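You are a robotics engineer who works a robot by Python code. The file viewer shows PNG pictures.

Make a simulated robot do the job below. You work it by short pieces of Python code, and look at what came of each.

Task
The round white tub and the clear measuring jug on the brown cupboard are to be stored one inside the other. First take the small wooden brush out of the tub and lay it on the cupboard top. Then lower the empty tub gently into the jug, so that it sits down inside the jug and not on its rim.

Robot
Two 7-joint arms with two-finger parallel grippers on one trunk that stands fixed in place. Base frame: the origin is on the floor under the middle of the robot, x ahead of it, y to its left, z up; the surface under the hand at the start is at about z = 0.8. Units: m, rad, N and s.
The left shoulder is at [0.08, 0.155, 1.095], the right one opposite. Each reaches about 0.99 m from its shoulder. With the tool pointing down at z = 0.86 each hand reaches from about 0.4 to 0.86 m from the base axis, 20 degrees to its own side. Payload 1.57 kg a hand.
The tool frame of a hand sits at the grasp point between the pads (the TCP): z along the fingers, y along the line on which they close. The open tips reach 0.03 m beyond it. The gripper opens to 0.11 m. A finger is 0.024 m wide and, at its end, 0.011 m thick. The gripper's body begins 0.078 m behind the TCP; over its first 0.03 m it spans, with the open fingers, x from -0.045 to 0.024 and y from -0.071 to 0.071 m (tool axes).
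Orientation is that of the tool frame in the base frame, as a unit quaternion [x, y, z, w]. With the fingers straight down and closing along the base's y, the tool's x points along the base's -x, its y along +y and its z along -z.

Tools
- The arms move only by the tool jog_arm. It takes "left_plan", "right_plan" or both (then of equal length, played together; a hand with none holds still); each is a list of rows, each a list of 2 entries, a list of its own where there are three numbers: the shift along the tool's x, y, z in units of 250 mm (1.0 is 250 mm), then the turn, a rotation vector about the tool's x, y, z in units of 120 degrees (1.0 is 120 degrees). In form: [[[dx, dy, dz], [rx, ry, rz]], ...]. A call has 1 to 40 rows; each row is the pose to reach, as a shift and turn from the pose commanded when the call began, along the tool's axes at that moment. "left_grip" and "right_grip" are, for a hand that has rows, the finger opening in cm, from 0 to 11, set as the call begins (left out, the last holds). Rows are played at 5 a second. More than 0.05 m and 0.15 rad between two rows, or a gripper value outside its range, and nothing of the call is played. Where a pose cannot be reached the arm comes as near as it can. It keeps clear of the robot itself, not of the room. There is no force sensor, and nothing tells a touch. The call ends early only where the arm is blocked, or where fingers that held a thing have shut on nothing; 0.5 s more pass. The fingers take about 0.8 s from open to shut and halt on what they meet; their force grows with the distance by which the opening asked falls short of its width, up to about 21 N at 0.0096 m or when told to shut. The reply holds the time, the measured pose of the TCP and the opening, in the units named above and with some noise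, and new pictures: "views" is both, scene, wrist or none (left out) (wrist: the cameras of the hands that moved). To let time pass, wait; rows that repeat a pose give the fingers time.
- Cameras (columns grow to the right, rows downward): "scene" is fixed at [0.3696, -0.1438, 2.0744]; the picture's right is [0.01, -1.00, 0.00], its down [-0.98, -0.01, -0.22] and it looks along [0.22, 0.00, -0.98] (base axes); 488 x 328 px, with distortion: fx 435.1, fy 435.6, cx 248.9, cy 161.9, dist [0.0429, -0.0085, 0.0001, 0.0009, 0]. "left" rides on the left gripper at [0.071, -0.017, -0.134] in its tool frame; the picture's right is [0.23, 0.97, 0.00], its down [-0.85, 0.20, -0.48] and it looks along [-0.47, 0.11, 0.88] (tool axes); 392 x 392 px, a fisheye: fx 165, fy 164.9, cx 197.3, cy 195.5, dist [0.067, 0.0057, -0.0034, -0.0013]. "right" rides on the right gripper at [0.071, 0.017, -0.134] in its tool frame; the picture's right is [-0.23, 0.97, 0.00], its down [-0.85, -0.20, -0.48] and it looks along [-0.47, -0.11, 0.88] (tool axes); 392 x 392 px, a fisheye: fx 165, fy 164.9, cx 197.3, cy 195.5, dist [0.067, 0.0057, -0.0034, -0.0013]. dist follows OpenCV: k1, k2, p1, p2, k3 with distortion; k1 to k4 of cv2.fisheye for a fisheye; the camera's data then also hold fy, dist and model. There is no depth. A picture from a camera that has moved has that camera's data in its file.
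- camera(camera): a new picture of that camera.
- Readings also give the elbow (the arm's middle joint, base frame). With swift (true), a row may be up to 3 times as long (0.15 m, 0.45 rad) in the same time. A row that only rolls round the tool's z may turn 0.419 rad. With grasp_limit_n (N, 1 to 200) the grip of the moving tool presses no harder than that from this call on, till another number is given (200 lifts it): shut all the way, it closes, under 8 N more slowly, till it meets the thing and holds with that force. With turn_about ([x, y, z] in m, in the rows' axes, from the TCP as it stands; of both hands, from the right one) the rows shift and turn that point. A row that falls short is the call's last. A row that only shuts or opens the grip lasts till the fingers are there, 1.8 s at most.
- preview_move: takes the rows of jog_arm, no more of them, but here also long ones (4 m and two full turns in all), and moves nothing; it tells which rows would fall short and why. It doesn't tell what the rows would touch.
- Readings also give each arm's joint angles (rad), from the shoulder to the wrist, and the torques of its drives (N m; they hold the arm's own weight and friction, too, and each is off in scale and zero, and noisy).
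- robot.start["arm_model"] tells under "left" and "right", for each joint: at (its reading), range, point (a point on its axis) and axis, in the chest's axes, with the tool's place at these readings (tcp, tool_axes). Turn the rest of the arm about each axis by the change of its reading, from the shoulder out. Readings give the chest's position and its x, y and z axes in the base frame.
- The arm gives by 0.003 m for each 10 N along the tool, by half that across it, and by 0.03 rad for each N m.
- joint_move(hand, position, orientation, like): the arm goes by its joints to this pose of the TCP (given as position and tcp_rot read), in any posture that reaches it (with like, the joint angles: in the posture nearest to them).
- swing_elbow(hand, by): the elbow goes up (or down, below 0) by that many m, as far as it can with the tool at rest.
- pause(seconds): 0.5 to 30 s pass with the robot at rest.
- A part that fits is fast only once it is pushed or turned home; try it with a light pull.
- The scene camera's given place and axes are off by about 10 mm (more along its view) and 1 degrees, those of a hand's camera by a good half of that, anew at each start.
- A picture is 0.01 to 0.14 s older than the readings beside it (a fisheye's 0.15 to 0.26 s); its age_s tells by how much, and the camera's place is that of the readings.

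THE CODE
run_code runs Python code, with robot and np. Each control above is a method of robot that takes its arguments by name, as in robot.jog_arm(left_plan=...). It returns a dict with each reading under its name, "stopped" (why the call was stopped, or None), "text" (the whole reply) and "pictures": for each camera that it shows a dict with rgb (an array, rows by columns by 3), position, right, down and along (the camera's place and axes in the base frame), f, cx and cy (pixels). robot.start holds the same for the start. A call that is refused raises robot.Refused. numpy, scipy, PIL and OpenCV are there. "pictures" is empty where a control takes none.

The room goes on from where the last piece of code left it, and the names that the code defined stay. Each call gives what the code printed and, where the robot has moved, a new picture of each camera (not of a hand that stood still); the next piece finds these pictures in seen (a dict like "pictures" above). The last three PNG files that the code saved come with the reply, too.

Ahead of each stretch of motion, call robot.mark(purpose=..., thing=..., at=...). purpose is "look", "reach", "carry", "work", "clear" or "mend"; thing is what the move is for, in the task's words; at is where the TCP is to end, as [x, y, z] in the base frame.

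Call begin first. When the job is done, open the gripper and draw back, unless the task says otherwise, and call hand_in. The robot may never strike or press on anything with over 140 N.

Request:
begin()

```text
The code runs in /workdir/runs/start0.
clock: 0.0
left_position: [0.562, 0.2685, 1.241]
left_tcp_rot: [0.001, 1.0, 0.001, -0.001]
left_grip_width: 0.1098
left_joint angles: [0.077, 0.246, -0.038, 1.342, -0.15, 1.534, -0.11]
left_joint torques: [-2.62, -22.13, 1.77, -8.37, 0.01, 0.04, -0.01]
left_elbow: [0.2116, 0.2256, 1.4597]
right_position: [0.5705, -0.2732, 1.2185]
right_tcp_rot: [0.0, 1.0, 0.0, -0.002]
right_grip_width: 0.1101
right_joint angles: [0.082, 0.267, -0.047, 1.374, -0.147, 1.48, -0.115]
right_joint torques: [-2.02, -10.7, 0.35, -6.2, 0.43, 0.31, -0.11]
right_elbow: [0.2201, -0.2272, 1.4553]
chest position: [0.0828, -0.0016, 1.0941]
chest axes: [[1.0, -0.0002, -0.003], [0.0002, 1.0, 0.0], [0.003, 0.0, 1.0]]
at 0 s; pictures: scene, right, left
```

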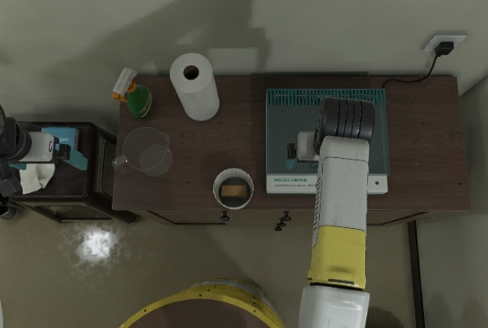

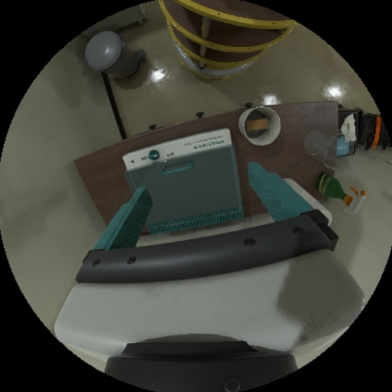

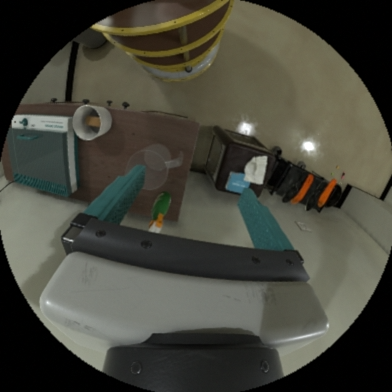

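```python
import cv2, numpy as np
from PIL import Image
S=robot.start
print(S.keys())
for k,v in S['pictures'].items():
    print(k,{a:(b if a!='rgb' else b.shape) for a,b in v.items()})
print(S['arm_model'])
def crop(p,box,s,name):
    im=Image.fromarray(p['rgb'] if isinstance(p,dict) else p).crop(box)
    im=im.resize((im.width*s,im.height*s),Image.BICUBIC); im.save(name)
crop(S['pictures']['scene'],(100,40,290,230),6,'a.png')
crop(S['pictures']['right'],(220,85,370,235),7,'b.png')
crop(S['pictures']['left'],(55,85,205,235),7,'c.png')
```

```text
dict_keys(['stopped', 'text', 'clock', 'left_position', 'left_tcp_rot', 'left_grip_width', 'left_joint angles', 'left_joint torques', 'left_elbow', 'right_position', 'right_tcp_rot', 'right_grip_width', 'right_joint angles', 'right_joint torques', 'right_elbow', 'chest position', 'chest axes', 'pictures', 'arm_model'])
scene {'position': array([ 0.3696, -0.1438,  2.0744]), 'right': array([ 0.0108, -0.9999,  0.    ]), 'down': array([-0.9755, -0.0106, -0.2198]), 'along': array([ 0.2198,  0.0024, -0.9755]), 'f': 435.1, 'cx': 248.9, 'cy': 161.9, 'fy': 435.6, 'dist': array([ 0.0429, -0.0085,  0.0001,  0.0009,  0.    ]), 'model': 'radial', 'age_s': 0.02, 'rgb': (328, 488, 3)}
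right {'position': array([ 0.4994, -0.2565,  1.3528]), 'right': array([ 2.272e-01,  9.739e-01, -4.000e-04]), 'down': array([ 0.856 , -0.1995,  0.4769]), 'along': array([ 0.4643, -0.1086, -0.879 ]), 'f': 165.0, 'cx': 197.3, 'cy': 195.5, 'fy': 164.9, 'dist': array([ 0.067 ,  0.0057, -0.0034, -0.0013]), 'model': 'fisheye', 'age_s': 0.222, 'rgb': (392, 392, 3)}
left {'position': array([0.4909, 0.2529, 1.3753]), 'right': array([-2.258e-01,  9.741e-01,  1.000e-04]), 'down': array([0.856 , 0.1984, 0.4773]), 'along': array([ 0.4649,  0.1078, -0.8787]), 'f': 165.0, 'cx': 197.3, 'cy': 195.5, 'fy': 164.9, 'dist': array([ 0.067 ,  0.0057, -0.0034, -0.0013]), 'model': 'fisheye', 'age_s': 0.238, 'rgb': (392, 392, 3)}
{'left': {'at': [0.07627, 0.24592, -0.03822, 1.34216, -0.14957, 1.53362, -0.10961], 'range': [[-2.25147, 2.25147], [-1.46608, 2.05949], [-2.56563, 2.56563], [0.03491, 2.56563], [-2.86234, 2.86234], [-2.00713, 2.00713], [-3.00197, 3.00197]], 'point': [[-0.0029, 0.1311, -0.1477], [-0.0033, 0.155, 0.0004], [0.0249, 0.1753, 0.1128], [0.1279, 0.2256, 0.3652], [0.2391, 0.2436, 0.3997], [0.474, 0.2694, 0.3921], [0.4744, 0.2694, 0.3221]], 'axis': [[-0.003, 0.1593, 0.9872], [-0.0758, 0.9844, -0.1591], [-0.2399, -0.1729, -0.9553], [-0.1127, 0.9823, -0.1495], [-0.9935, -0.1091, 0.032], [-0.1092, 0.994, -0.0005], [-0.0051, 0.0, 1.0]], 'slides': [False, False, False, False, False, False, False], 'tcp': [0.4753, 0.2694, 0.1491], 'tool_axes': [[-1.0, 0.0002, -0.0051], [0.0002, 1.0, 0.0], [0.0051, 0.0, -1.0]]}, 'right': {'at': [0.08255, 0.26721, -0.04643, 1.37305, -0.14678, 1.48004, -0.11537], 'range': [[-2.25147, 2.25147], [-1.46608, 2.05949], [-2.56563, 2.56563], [0.03491, 2.56563], [-2.86234, 2.86234], [-2.00713, 2.00713], [-3.00197, 3.00197]], 'point': [[-0.0029, -0.1311, -0.1477], [-0.0033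, -0.155, 0.0004], [0.0273, -0.1756, 0.1121], [0.1357, -0.2268, 0.3621], [0.2484, -0.2456, 0.3905], [0.4825, -0.2727, 0.3702], [0.4828, -0.2727, 0.3002]], 'axis': [[0.003, 0.1593, -0.9872], [0.0819, 0.9839, 0.159], [0.2603, -0.1751, 0.9495], [0.1264, 0.9811, 0.1463], [0.9897, -0.1148, -0.0857], [0.1153, 0.9933, 0.0007], [0.005, 0.0001, -1.0]], 'slides': [False, False, False, False, False, False, False], 'tcp': [0.4837, -0.2727, 0.1272], 'tool_axes': [[-1.0, 0.0002, -0.005], [0.0002, 1.0, 0.0001], [0.005, 0.0001, -1.0]]}}
at 0 s; pictures: a.png, b.png, c.png
```

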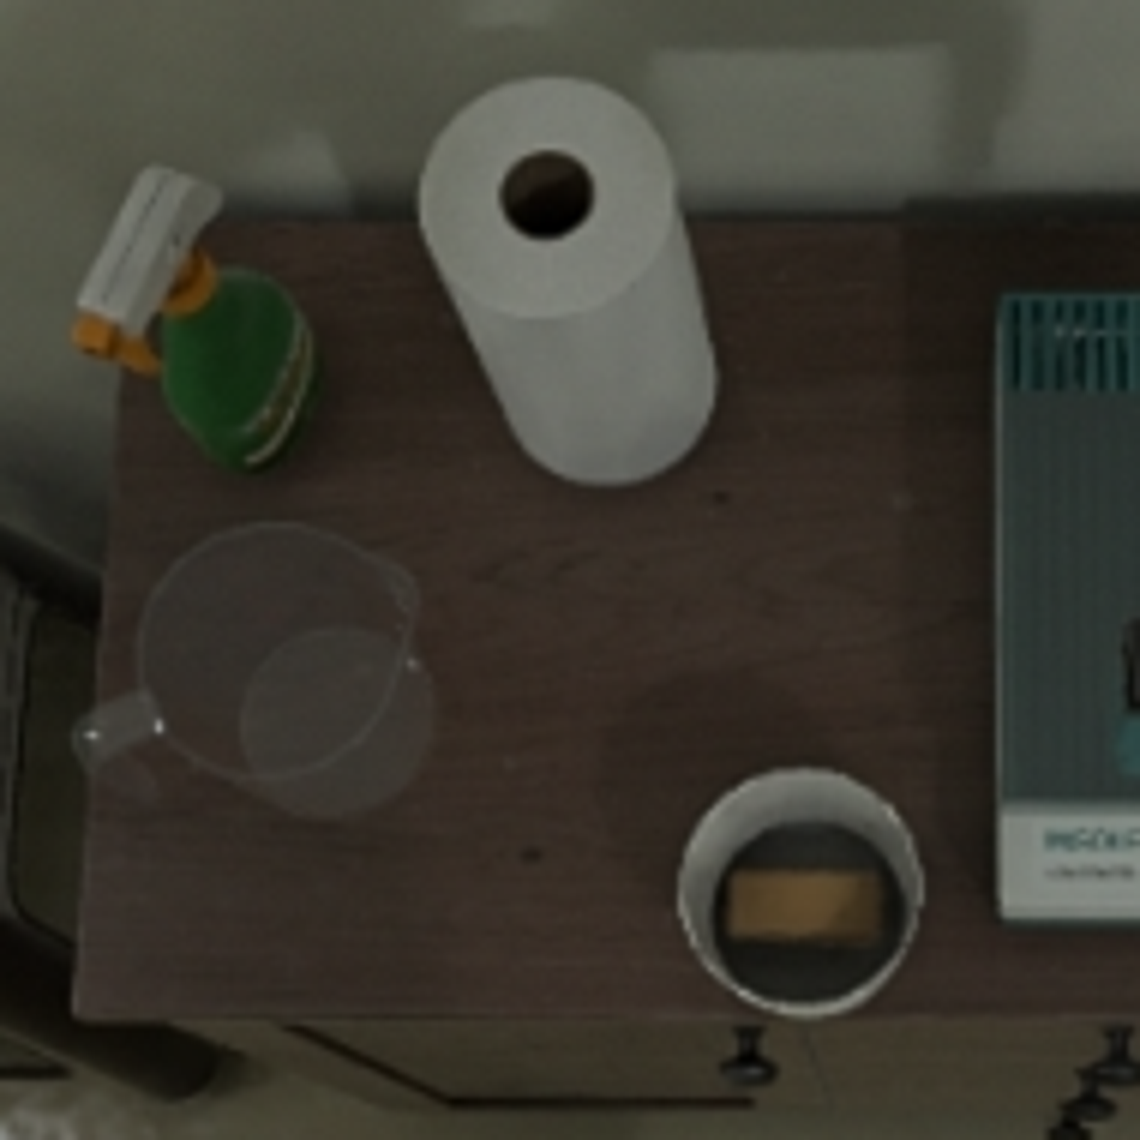

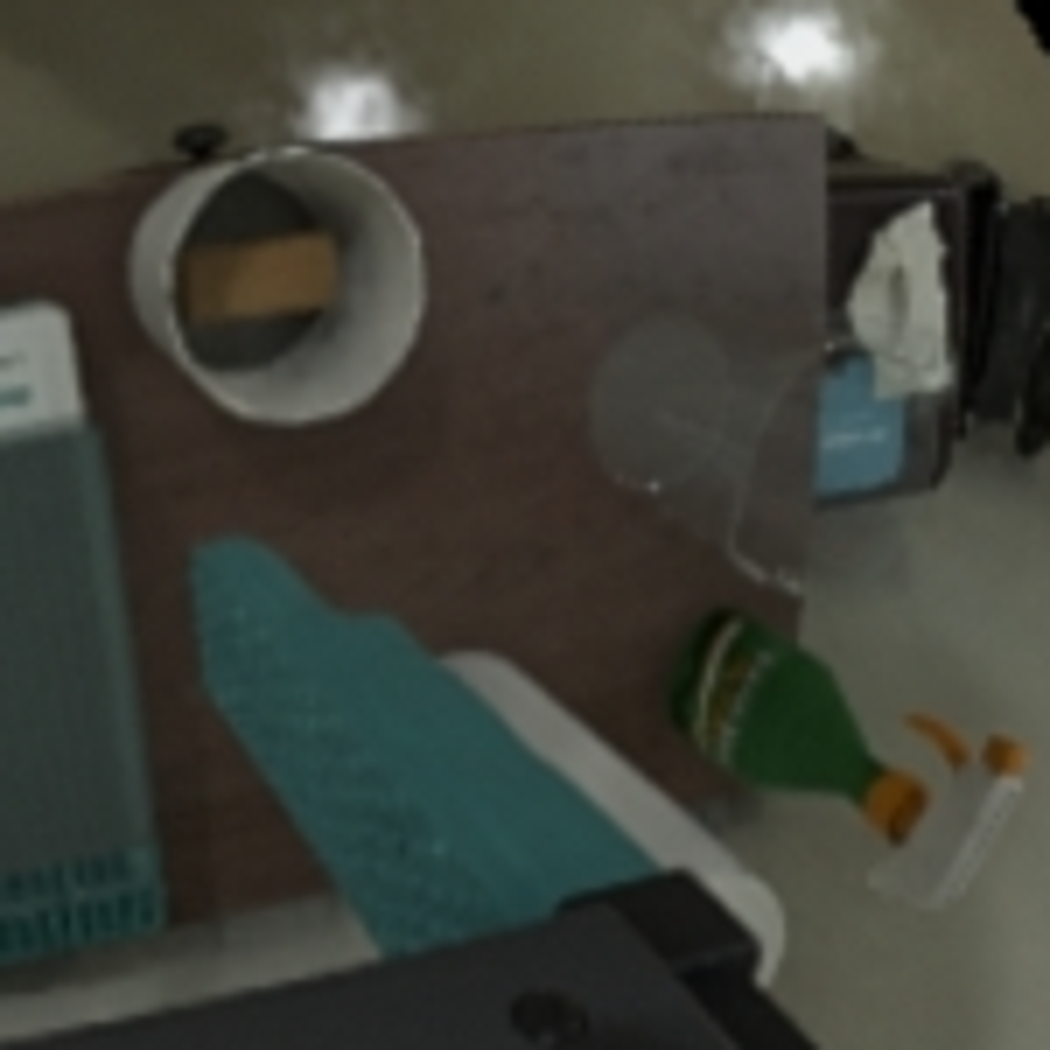

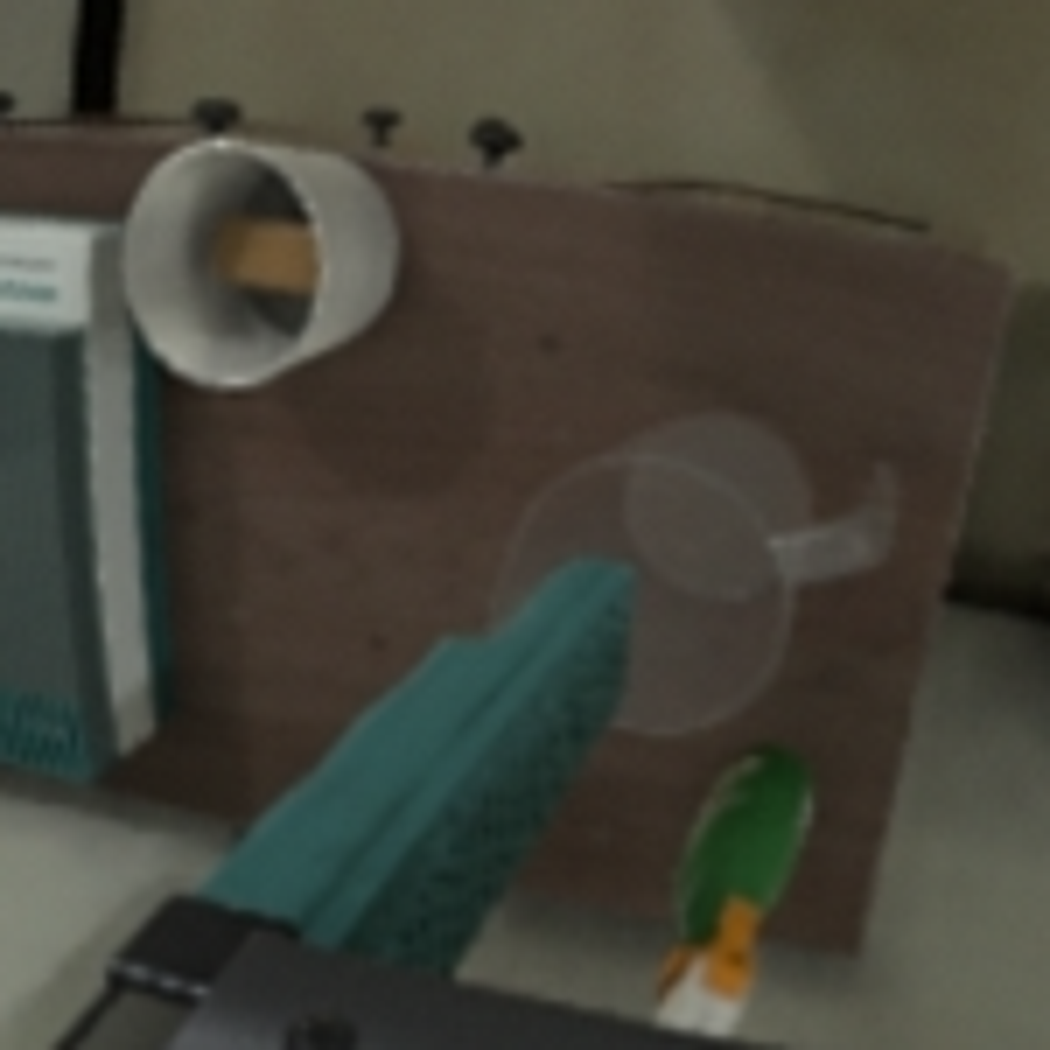

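```python
from scipy.spatial.transform import Rotation as Rot
from scipy.optimize import least_squares
def avgpic(cam,n=8):
    ims=[];
    for i in range(n):
        r=robot.camera(camera=cam); p=r['pictures'][cam]; ims.append(p['rgb'].astype(float))
    p=dict(p); p['rgbf']=np.mean(ims,0); p['rgb']=np.clip(p['rgbf'],0,255).astype(np.uint8); return p
P0={c:avgpic(c) for c in ['scene','left','right']}
def Rc(p): return np.array([p['right'],p['down'],p['along']])
def proj(p,X):
    X=np.atleast_2d(X).astype(float); Y=(X-p['position'])@Rc(p).T
    K=np.array([[p['f'],0,p['cx']],[0,p['fy'],p['cy']],[0,0,1]])
    if p['model']=='fisheye':
        r=np.hypot(Y[:,0],Y[:,1]); th=np.arctan2(r,Y[:,2]); k=p['dist']
        td=th*(1+k[0]*th**2+k[1]*th**4+k[2]*th**6+k[3]*th**8)
        return np.c_[p['f']*td*Y[:,0]/r+p['cx'],p['fy']*td*Y[:,1]/r+p['cy']]
    return cv2.projectPoints(Y,np.zeros(3),np.zeros(3),K,p['dist'])[0][:,0]
def ray(p,uv):
    uv=np.atleast_2d(uv).astype(float)
    K=np.array([[p['f'],0,p['cx']],[0,p['fy'],p['cy']],[0,0,1]])
    if p['model']=='fisheye':
        x=(uv[:,0]-p['cx'])/p['f']; y=(uv[:,1]-p['cy'])/p['fy']; td=np.hypot(x,y); th=td.copy(); k=p['dist']
        for i in range(30): th=td/(1+k[0]*th**2+k[1]*th**4+k[2]*th**6+k[3]*th**8)
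        d=np.c_[np.sin(th)*x/td,np.sin(th)*y/td,np.cos(th)]
    else:
        n=cv2.undistortPoints(uv[:,None],K,p['dist'])[:,0]; d=np.c_[n,np.ones(len(n))]; d/=np.linalg.norm(d,axis=1)[:,None]
    return d@Rc(p)
def onz(p,uv,z):
    d=ray(p,uv); t=(z-p['position'][2])/d[:,2]; return p['position']+d*t[:,None]
def tri(obs):
    A=np.zeros((3,3));b=np.zeros(3)
    for p,uv in obs:
        d=ray(p,uv)[0]; M=np.eye(3)-np.outer(d,d); A+=M; b+=M@p['position']
    X=np.linalg.solve(A,b); return X,[ (proj(p,X)[0]-uv).round(1) for p,uv in obs]
def crop(p,box,s,name,gain=1.0,gam=1.0,pts=None):
    a=p.get('rgbf',p['rgb']).astype(np.float32)
    a=a[box[1]:box[3],box[0]:box[2]]
    a=cv2.resize(a,None,fx=s,fy=s,interpolation=cv2.INTER_CUBIC)
    a=np.clip(255*(np.clip(a,0,255)/255*gain)**gam,0,255).astype(np.uint8).copy()
    if pts is not None:
        for X,col in pts:
            for u in proj(p,X):
                cv2.circle(a,(int(round((u[0]+.5-box[0])*s)),int(round((u[1]+.5-box[1])*s))),1,col,-1)
    Image.fromarray(a).save(name)
def cp(box,s,x,y): return np.array([box[0]+x/s-.5,box[1]+y/s-.5])
bs,br,bl=(100,40),(220,85),(55,85)
sc,le,ri=P0['scene'],P0['left'],P0['right']
print(le['position'],ri['position'])
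print('tub rim c',tri([(sc,cp(bs,6,800,892)),(ri,cp(br,7,297,286)),(le,cp(bl,7,224,263))]))
print('knot',tri([(sc,cp(bs,6,531,855)),(ri,cp(br,7,494,294)),(le,cp(bl,7,549,343))]))
print('corner',tri([(sc,cp(bs,6,75,1018)),(ri,cp(br,7,824,117)),(le,cp(bl,7,1012,268))]))
print('corner2',tri([(sc,cp(bs,6,720,497)),(le,cp(bl,7,379,642))]))
print('jug base',tri([(sc,cp(bs,6,338,720)),(ri,cp(br,7,665,403)),(le,cp(bl,7,718,506))]))
print('brush',tri([(sc,cp(bs,6,805,905)),(ri,cp(br,7,262,277))]))
crop(sc,(105,115,265,220),7,'a.png',1.8)
crop(ri,(230,95,360,185),9,'b.png',1.8)
crop(le,(65,95,195,200),9,'c.png',1.5)
```

```text
[0.4909 0.2529 1.3753] [ 0.4994 -0.2565  1.3528]
tub rim c (array([ 0.56726387, -0.09072616,  0.88628429]), [array([-2.4, -1.7]), array([-1.7, -0. ]), array([-0.6, -1.3])])
knot (array([0.59788193, 0.04509835, 0.8047211 ]), [array([-2.1, -1.7]), array([-1. ,  0.2]), array([-0.6, -1.6])])
corner (array([0.51832945, 0.26273486, 0.80626782]), [array([-2.3, -2.7]), array([-0.9, -0.5]), array([-0.8, -2. ])])
corner2 (array([ 0.78541377, -0.04721357,  0.79821539]), [array([-0.6, -1.6]), array([-0.2, -1.2])])
jug base (array([0.66378853, 0.14371298, 0.81270948]), [array([-2.5, -1.9]), array([-0.9, -0.1]), array([-1. , -1.6])])
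brush (array([ 0.55966416, -0.09957059,  0.88433923]), [array([-0., -1.]), array([-0.2, -1. ])])
at 0 s; pictures: a.png, b.png, c.png
```

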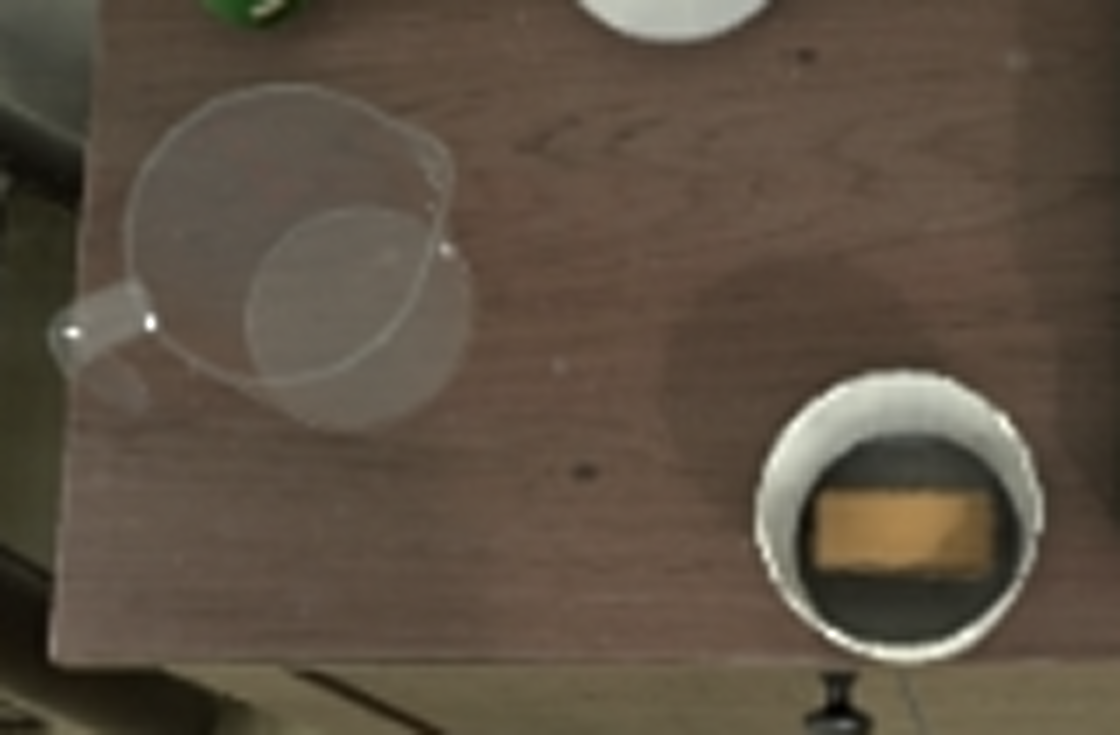

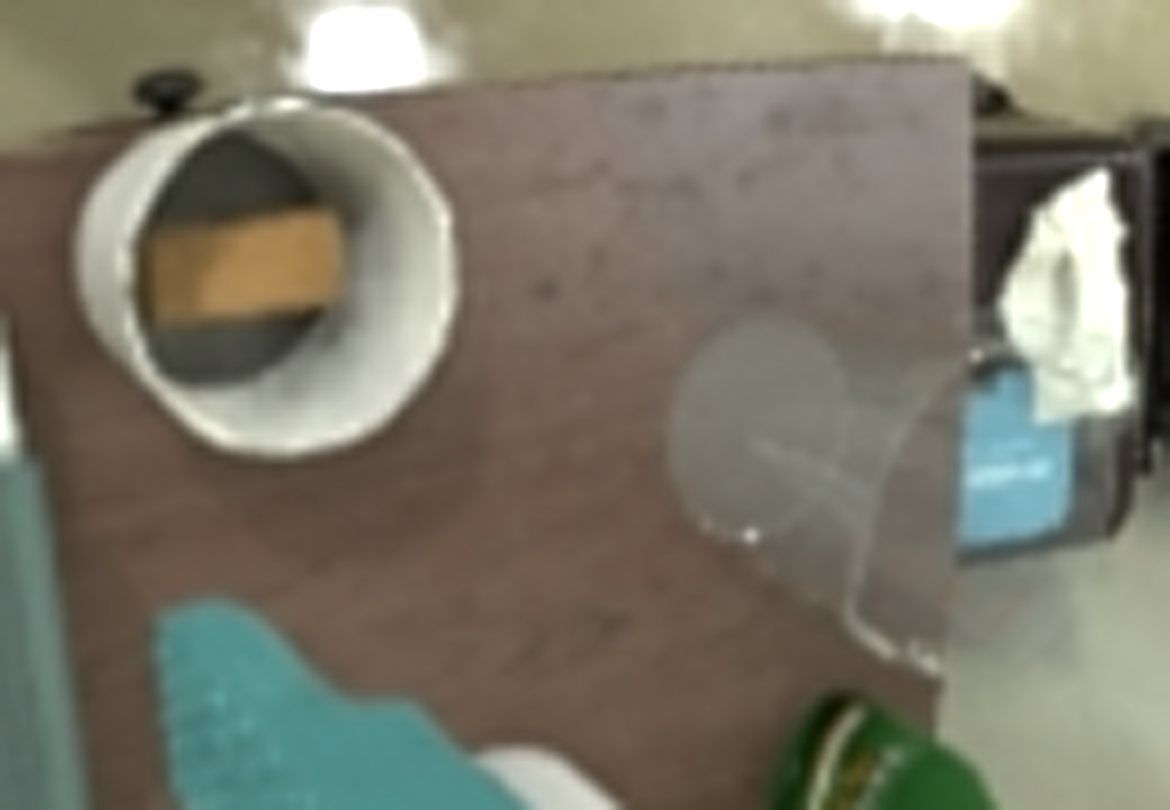

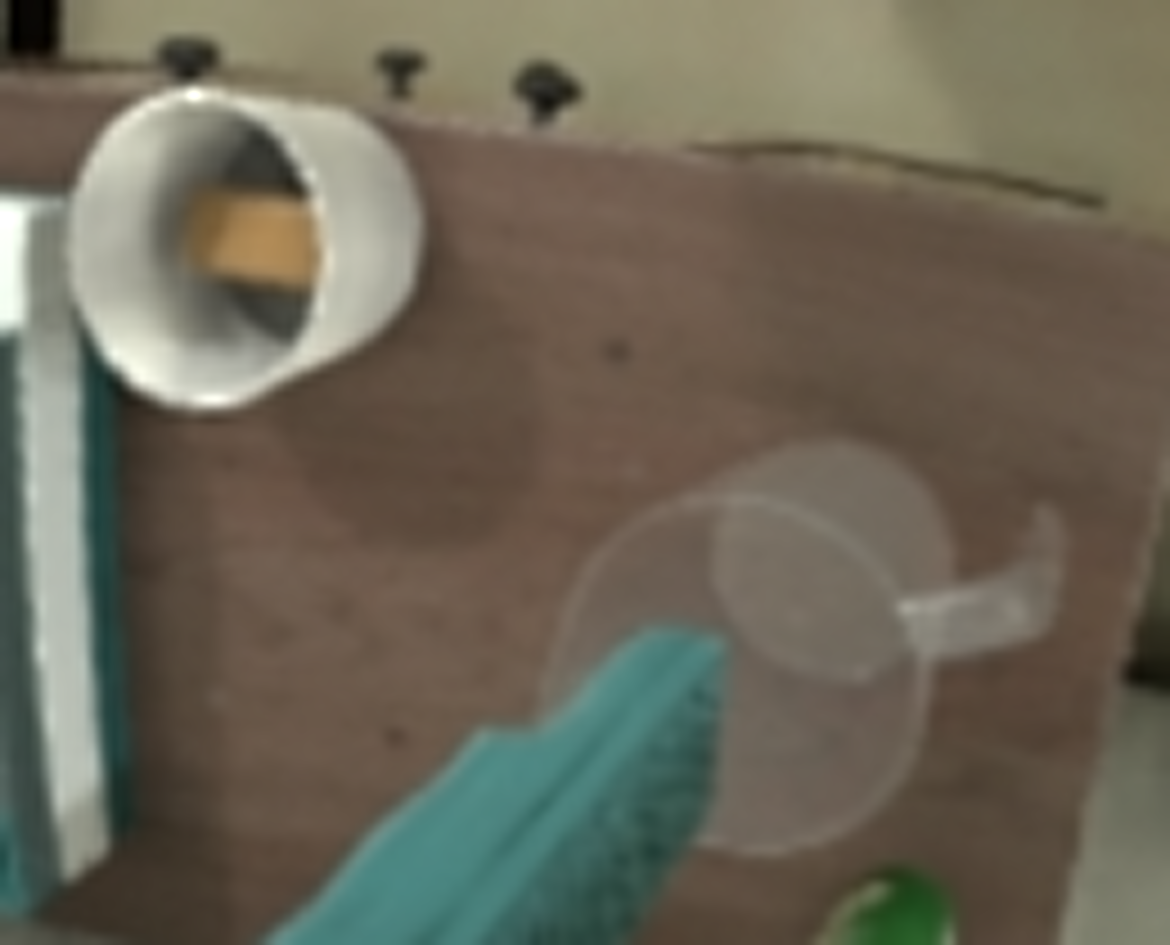

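```python
crop(sc,(105,115,185,185),14,'a.png',2.4,1.5)
crop(sc,(205,160,262,217),18,'b.png',1.5)
crop(ri,(295,120,375,190),14,'c.png',2.0,1.5)
```

```text
at 0 s; pictures: a.png, b.png, c.png
```

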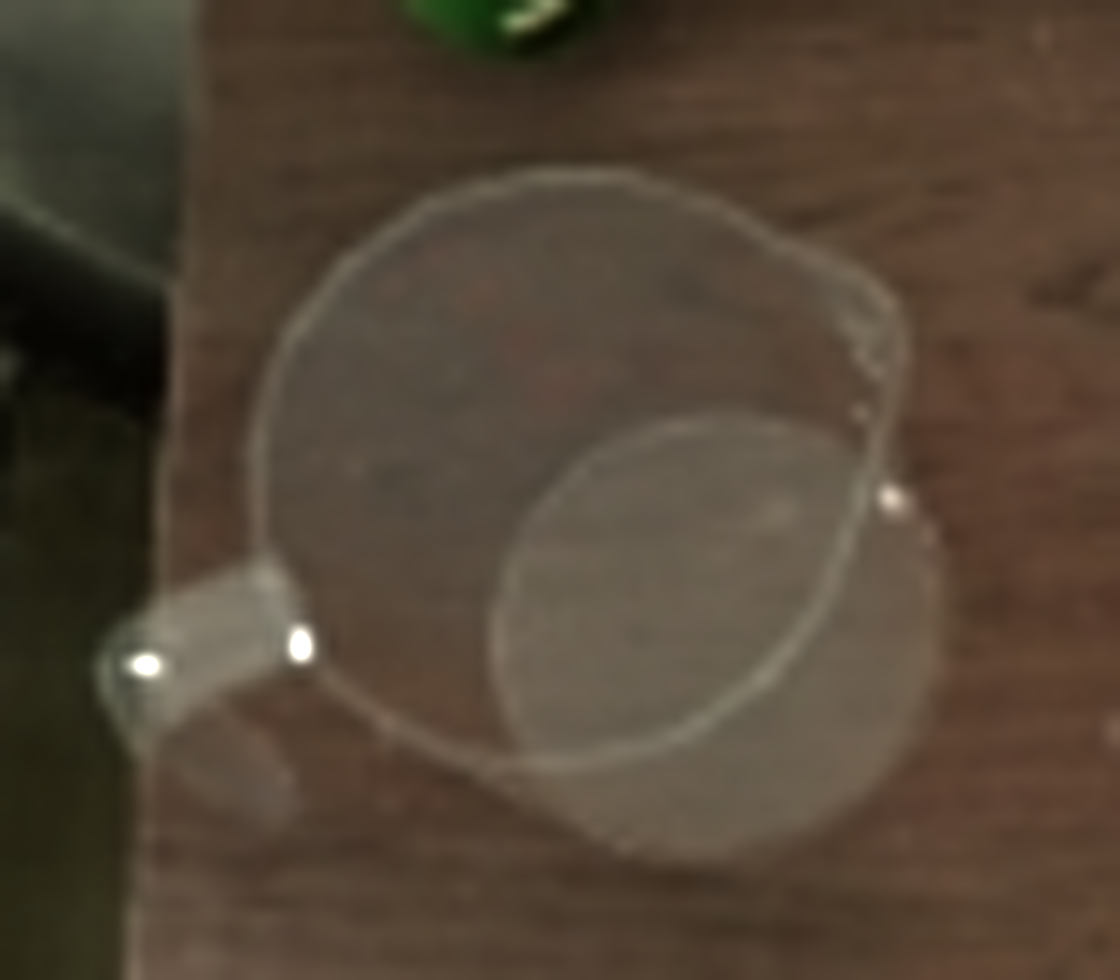

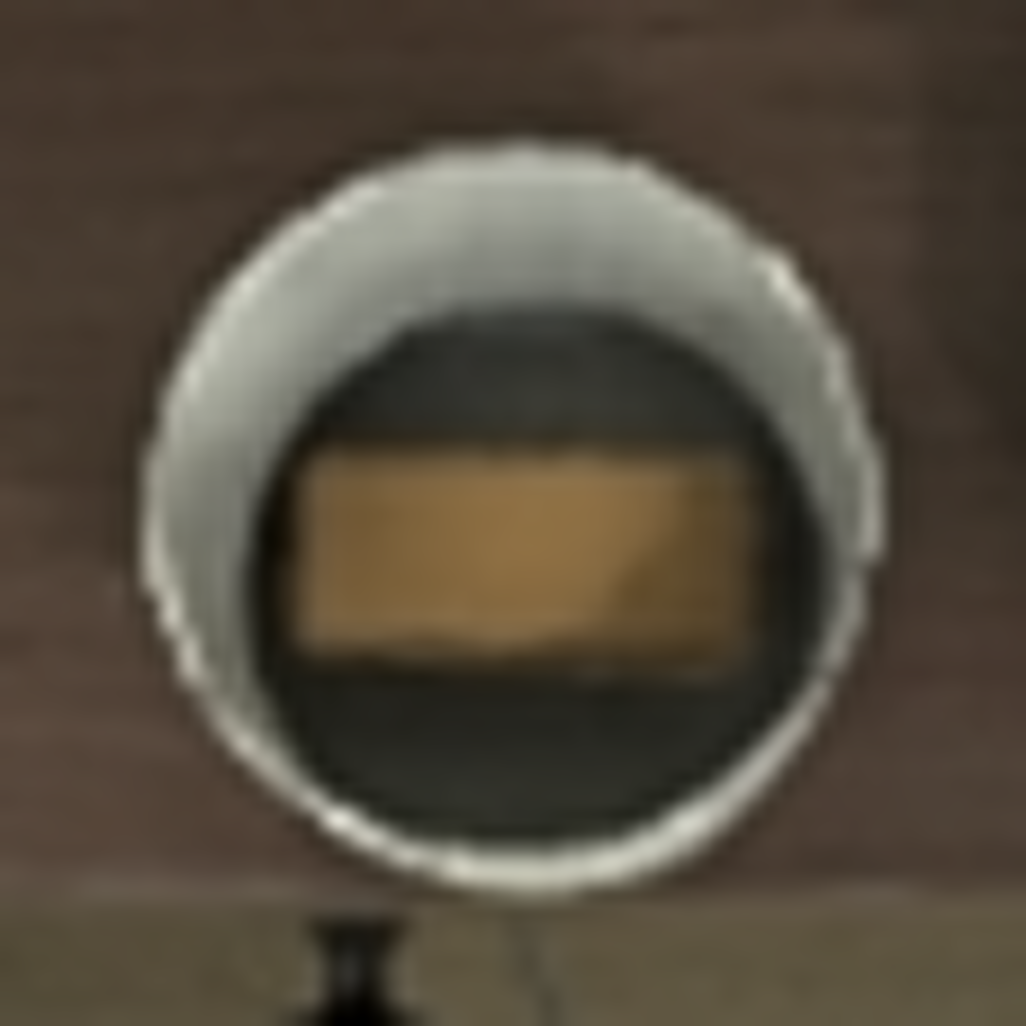

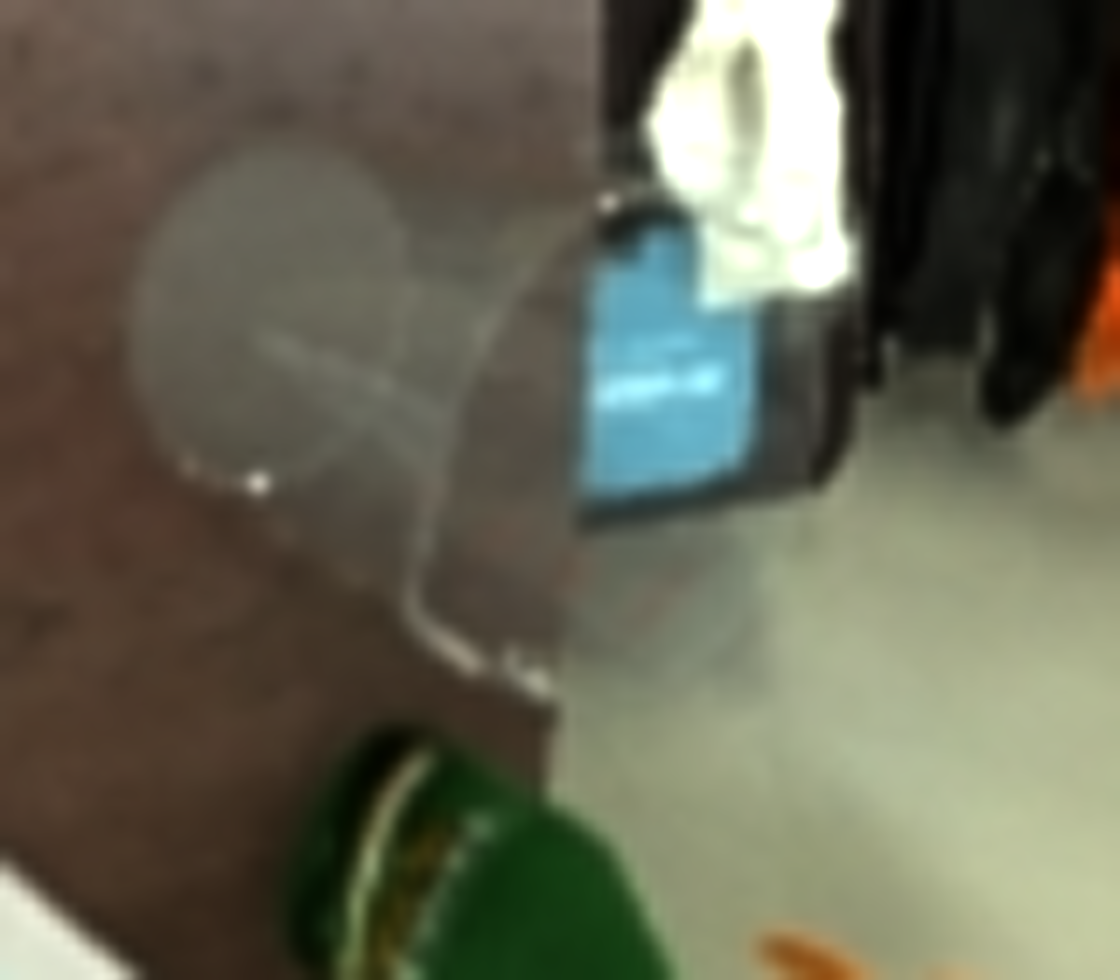

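```python
crop(ri,(232,100,288,152),18,'a.png',1.5)
crop(le,(66,98,120,148),18,'b.png',1.3)
crop(le,(118,136,190,198),15,'c.png',2.0,1.6)
```

```text
at 0 s; pictures: a.png, b.png, c.png
```

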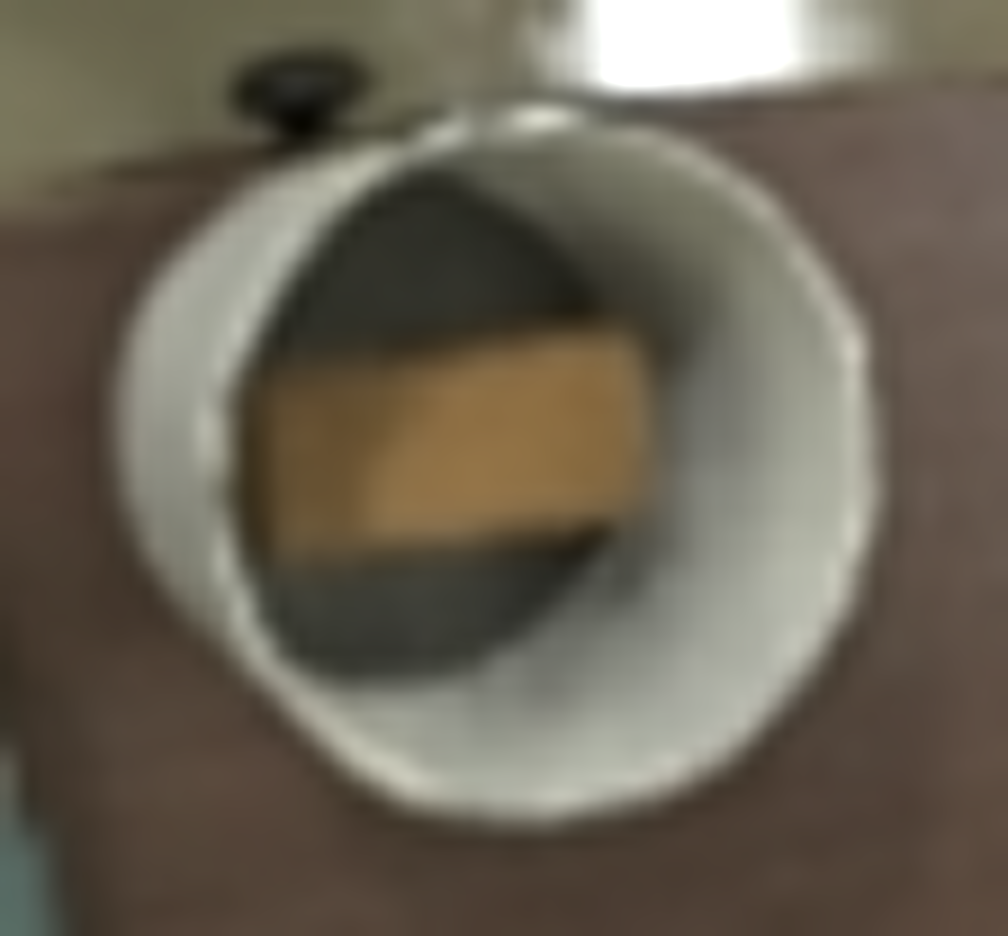

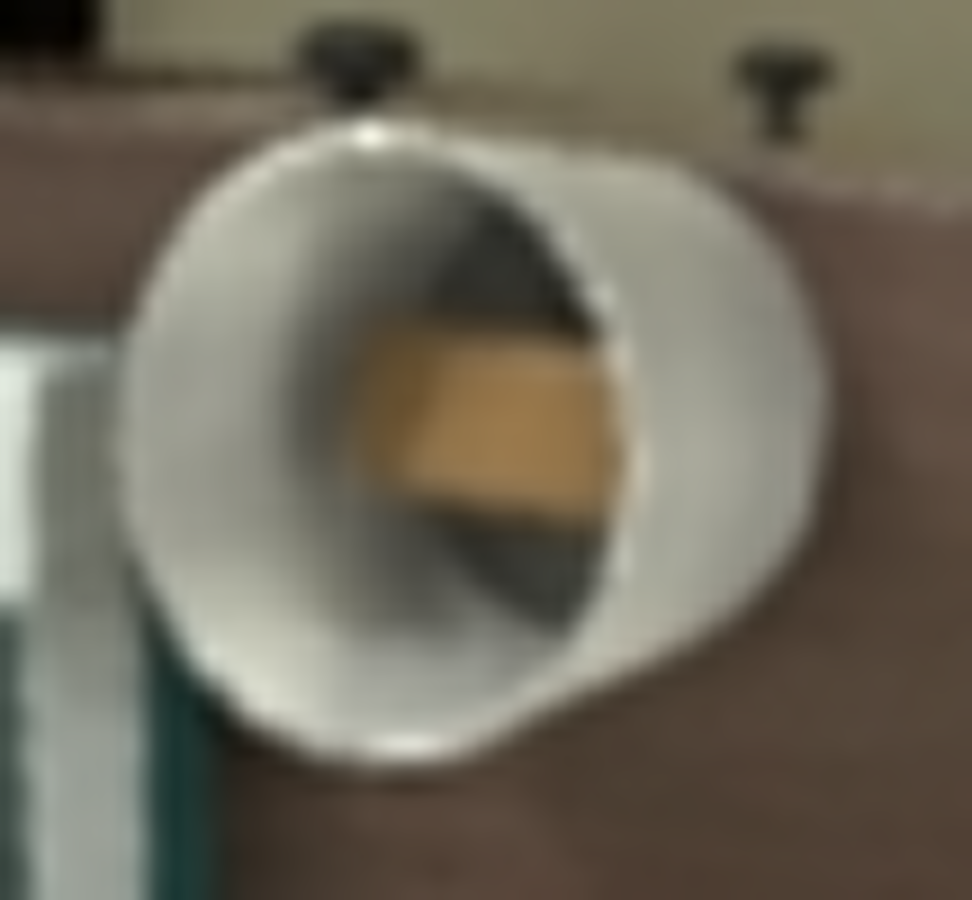

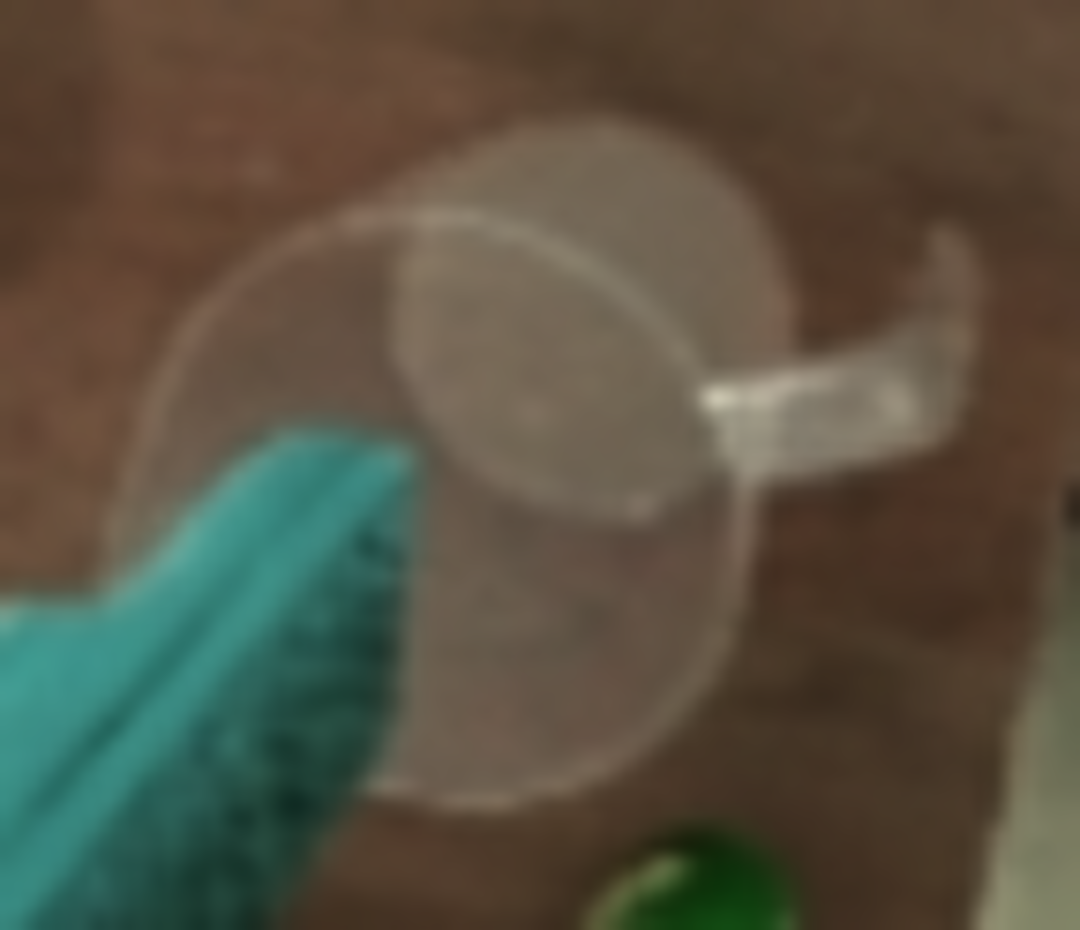

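```python
crop(sc,(250,60,488,240),6,'a.png',1.7)
crop(ri,(60,95,260,245),7,'b.png',1.7)
crop(le,(0,85,140,215),9,'c.png',1.5)
```

```text
at 0 s; pictures: a.png, b.png, c.png
```

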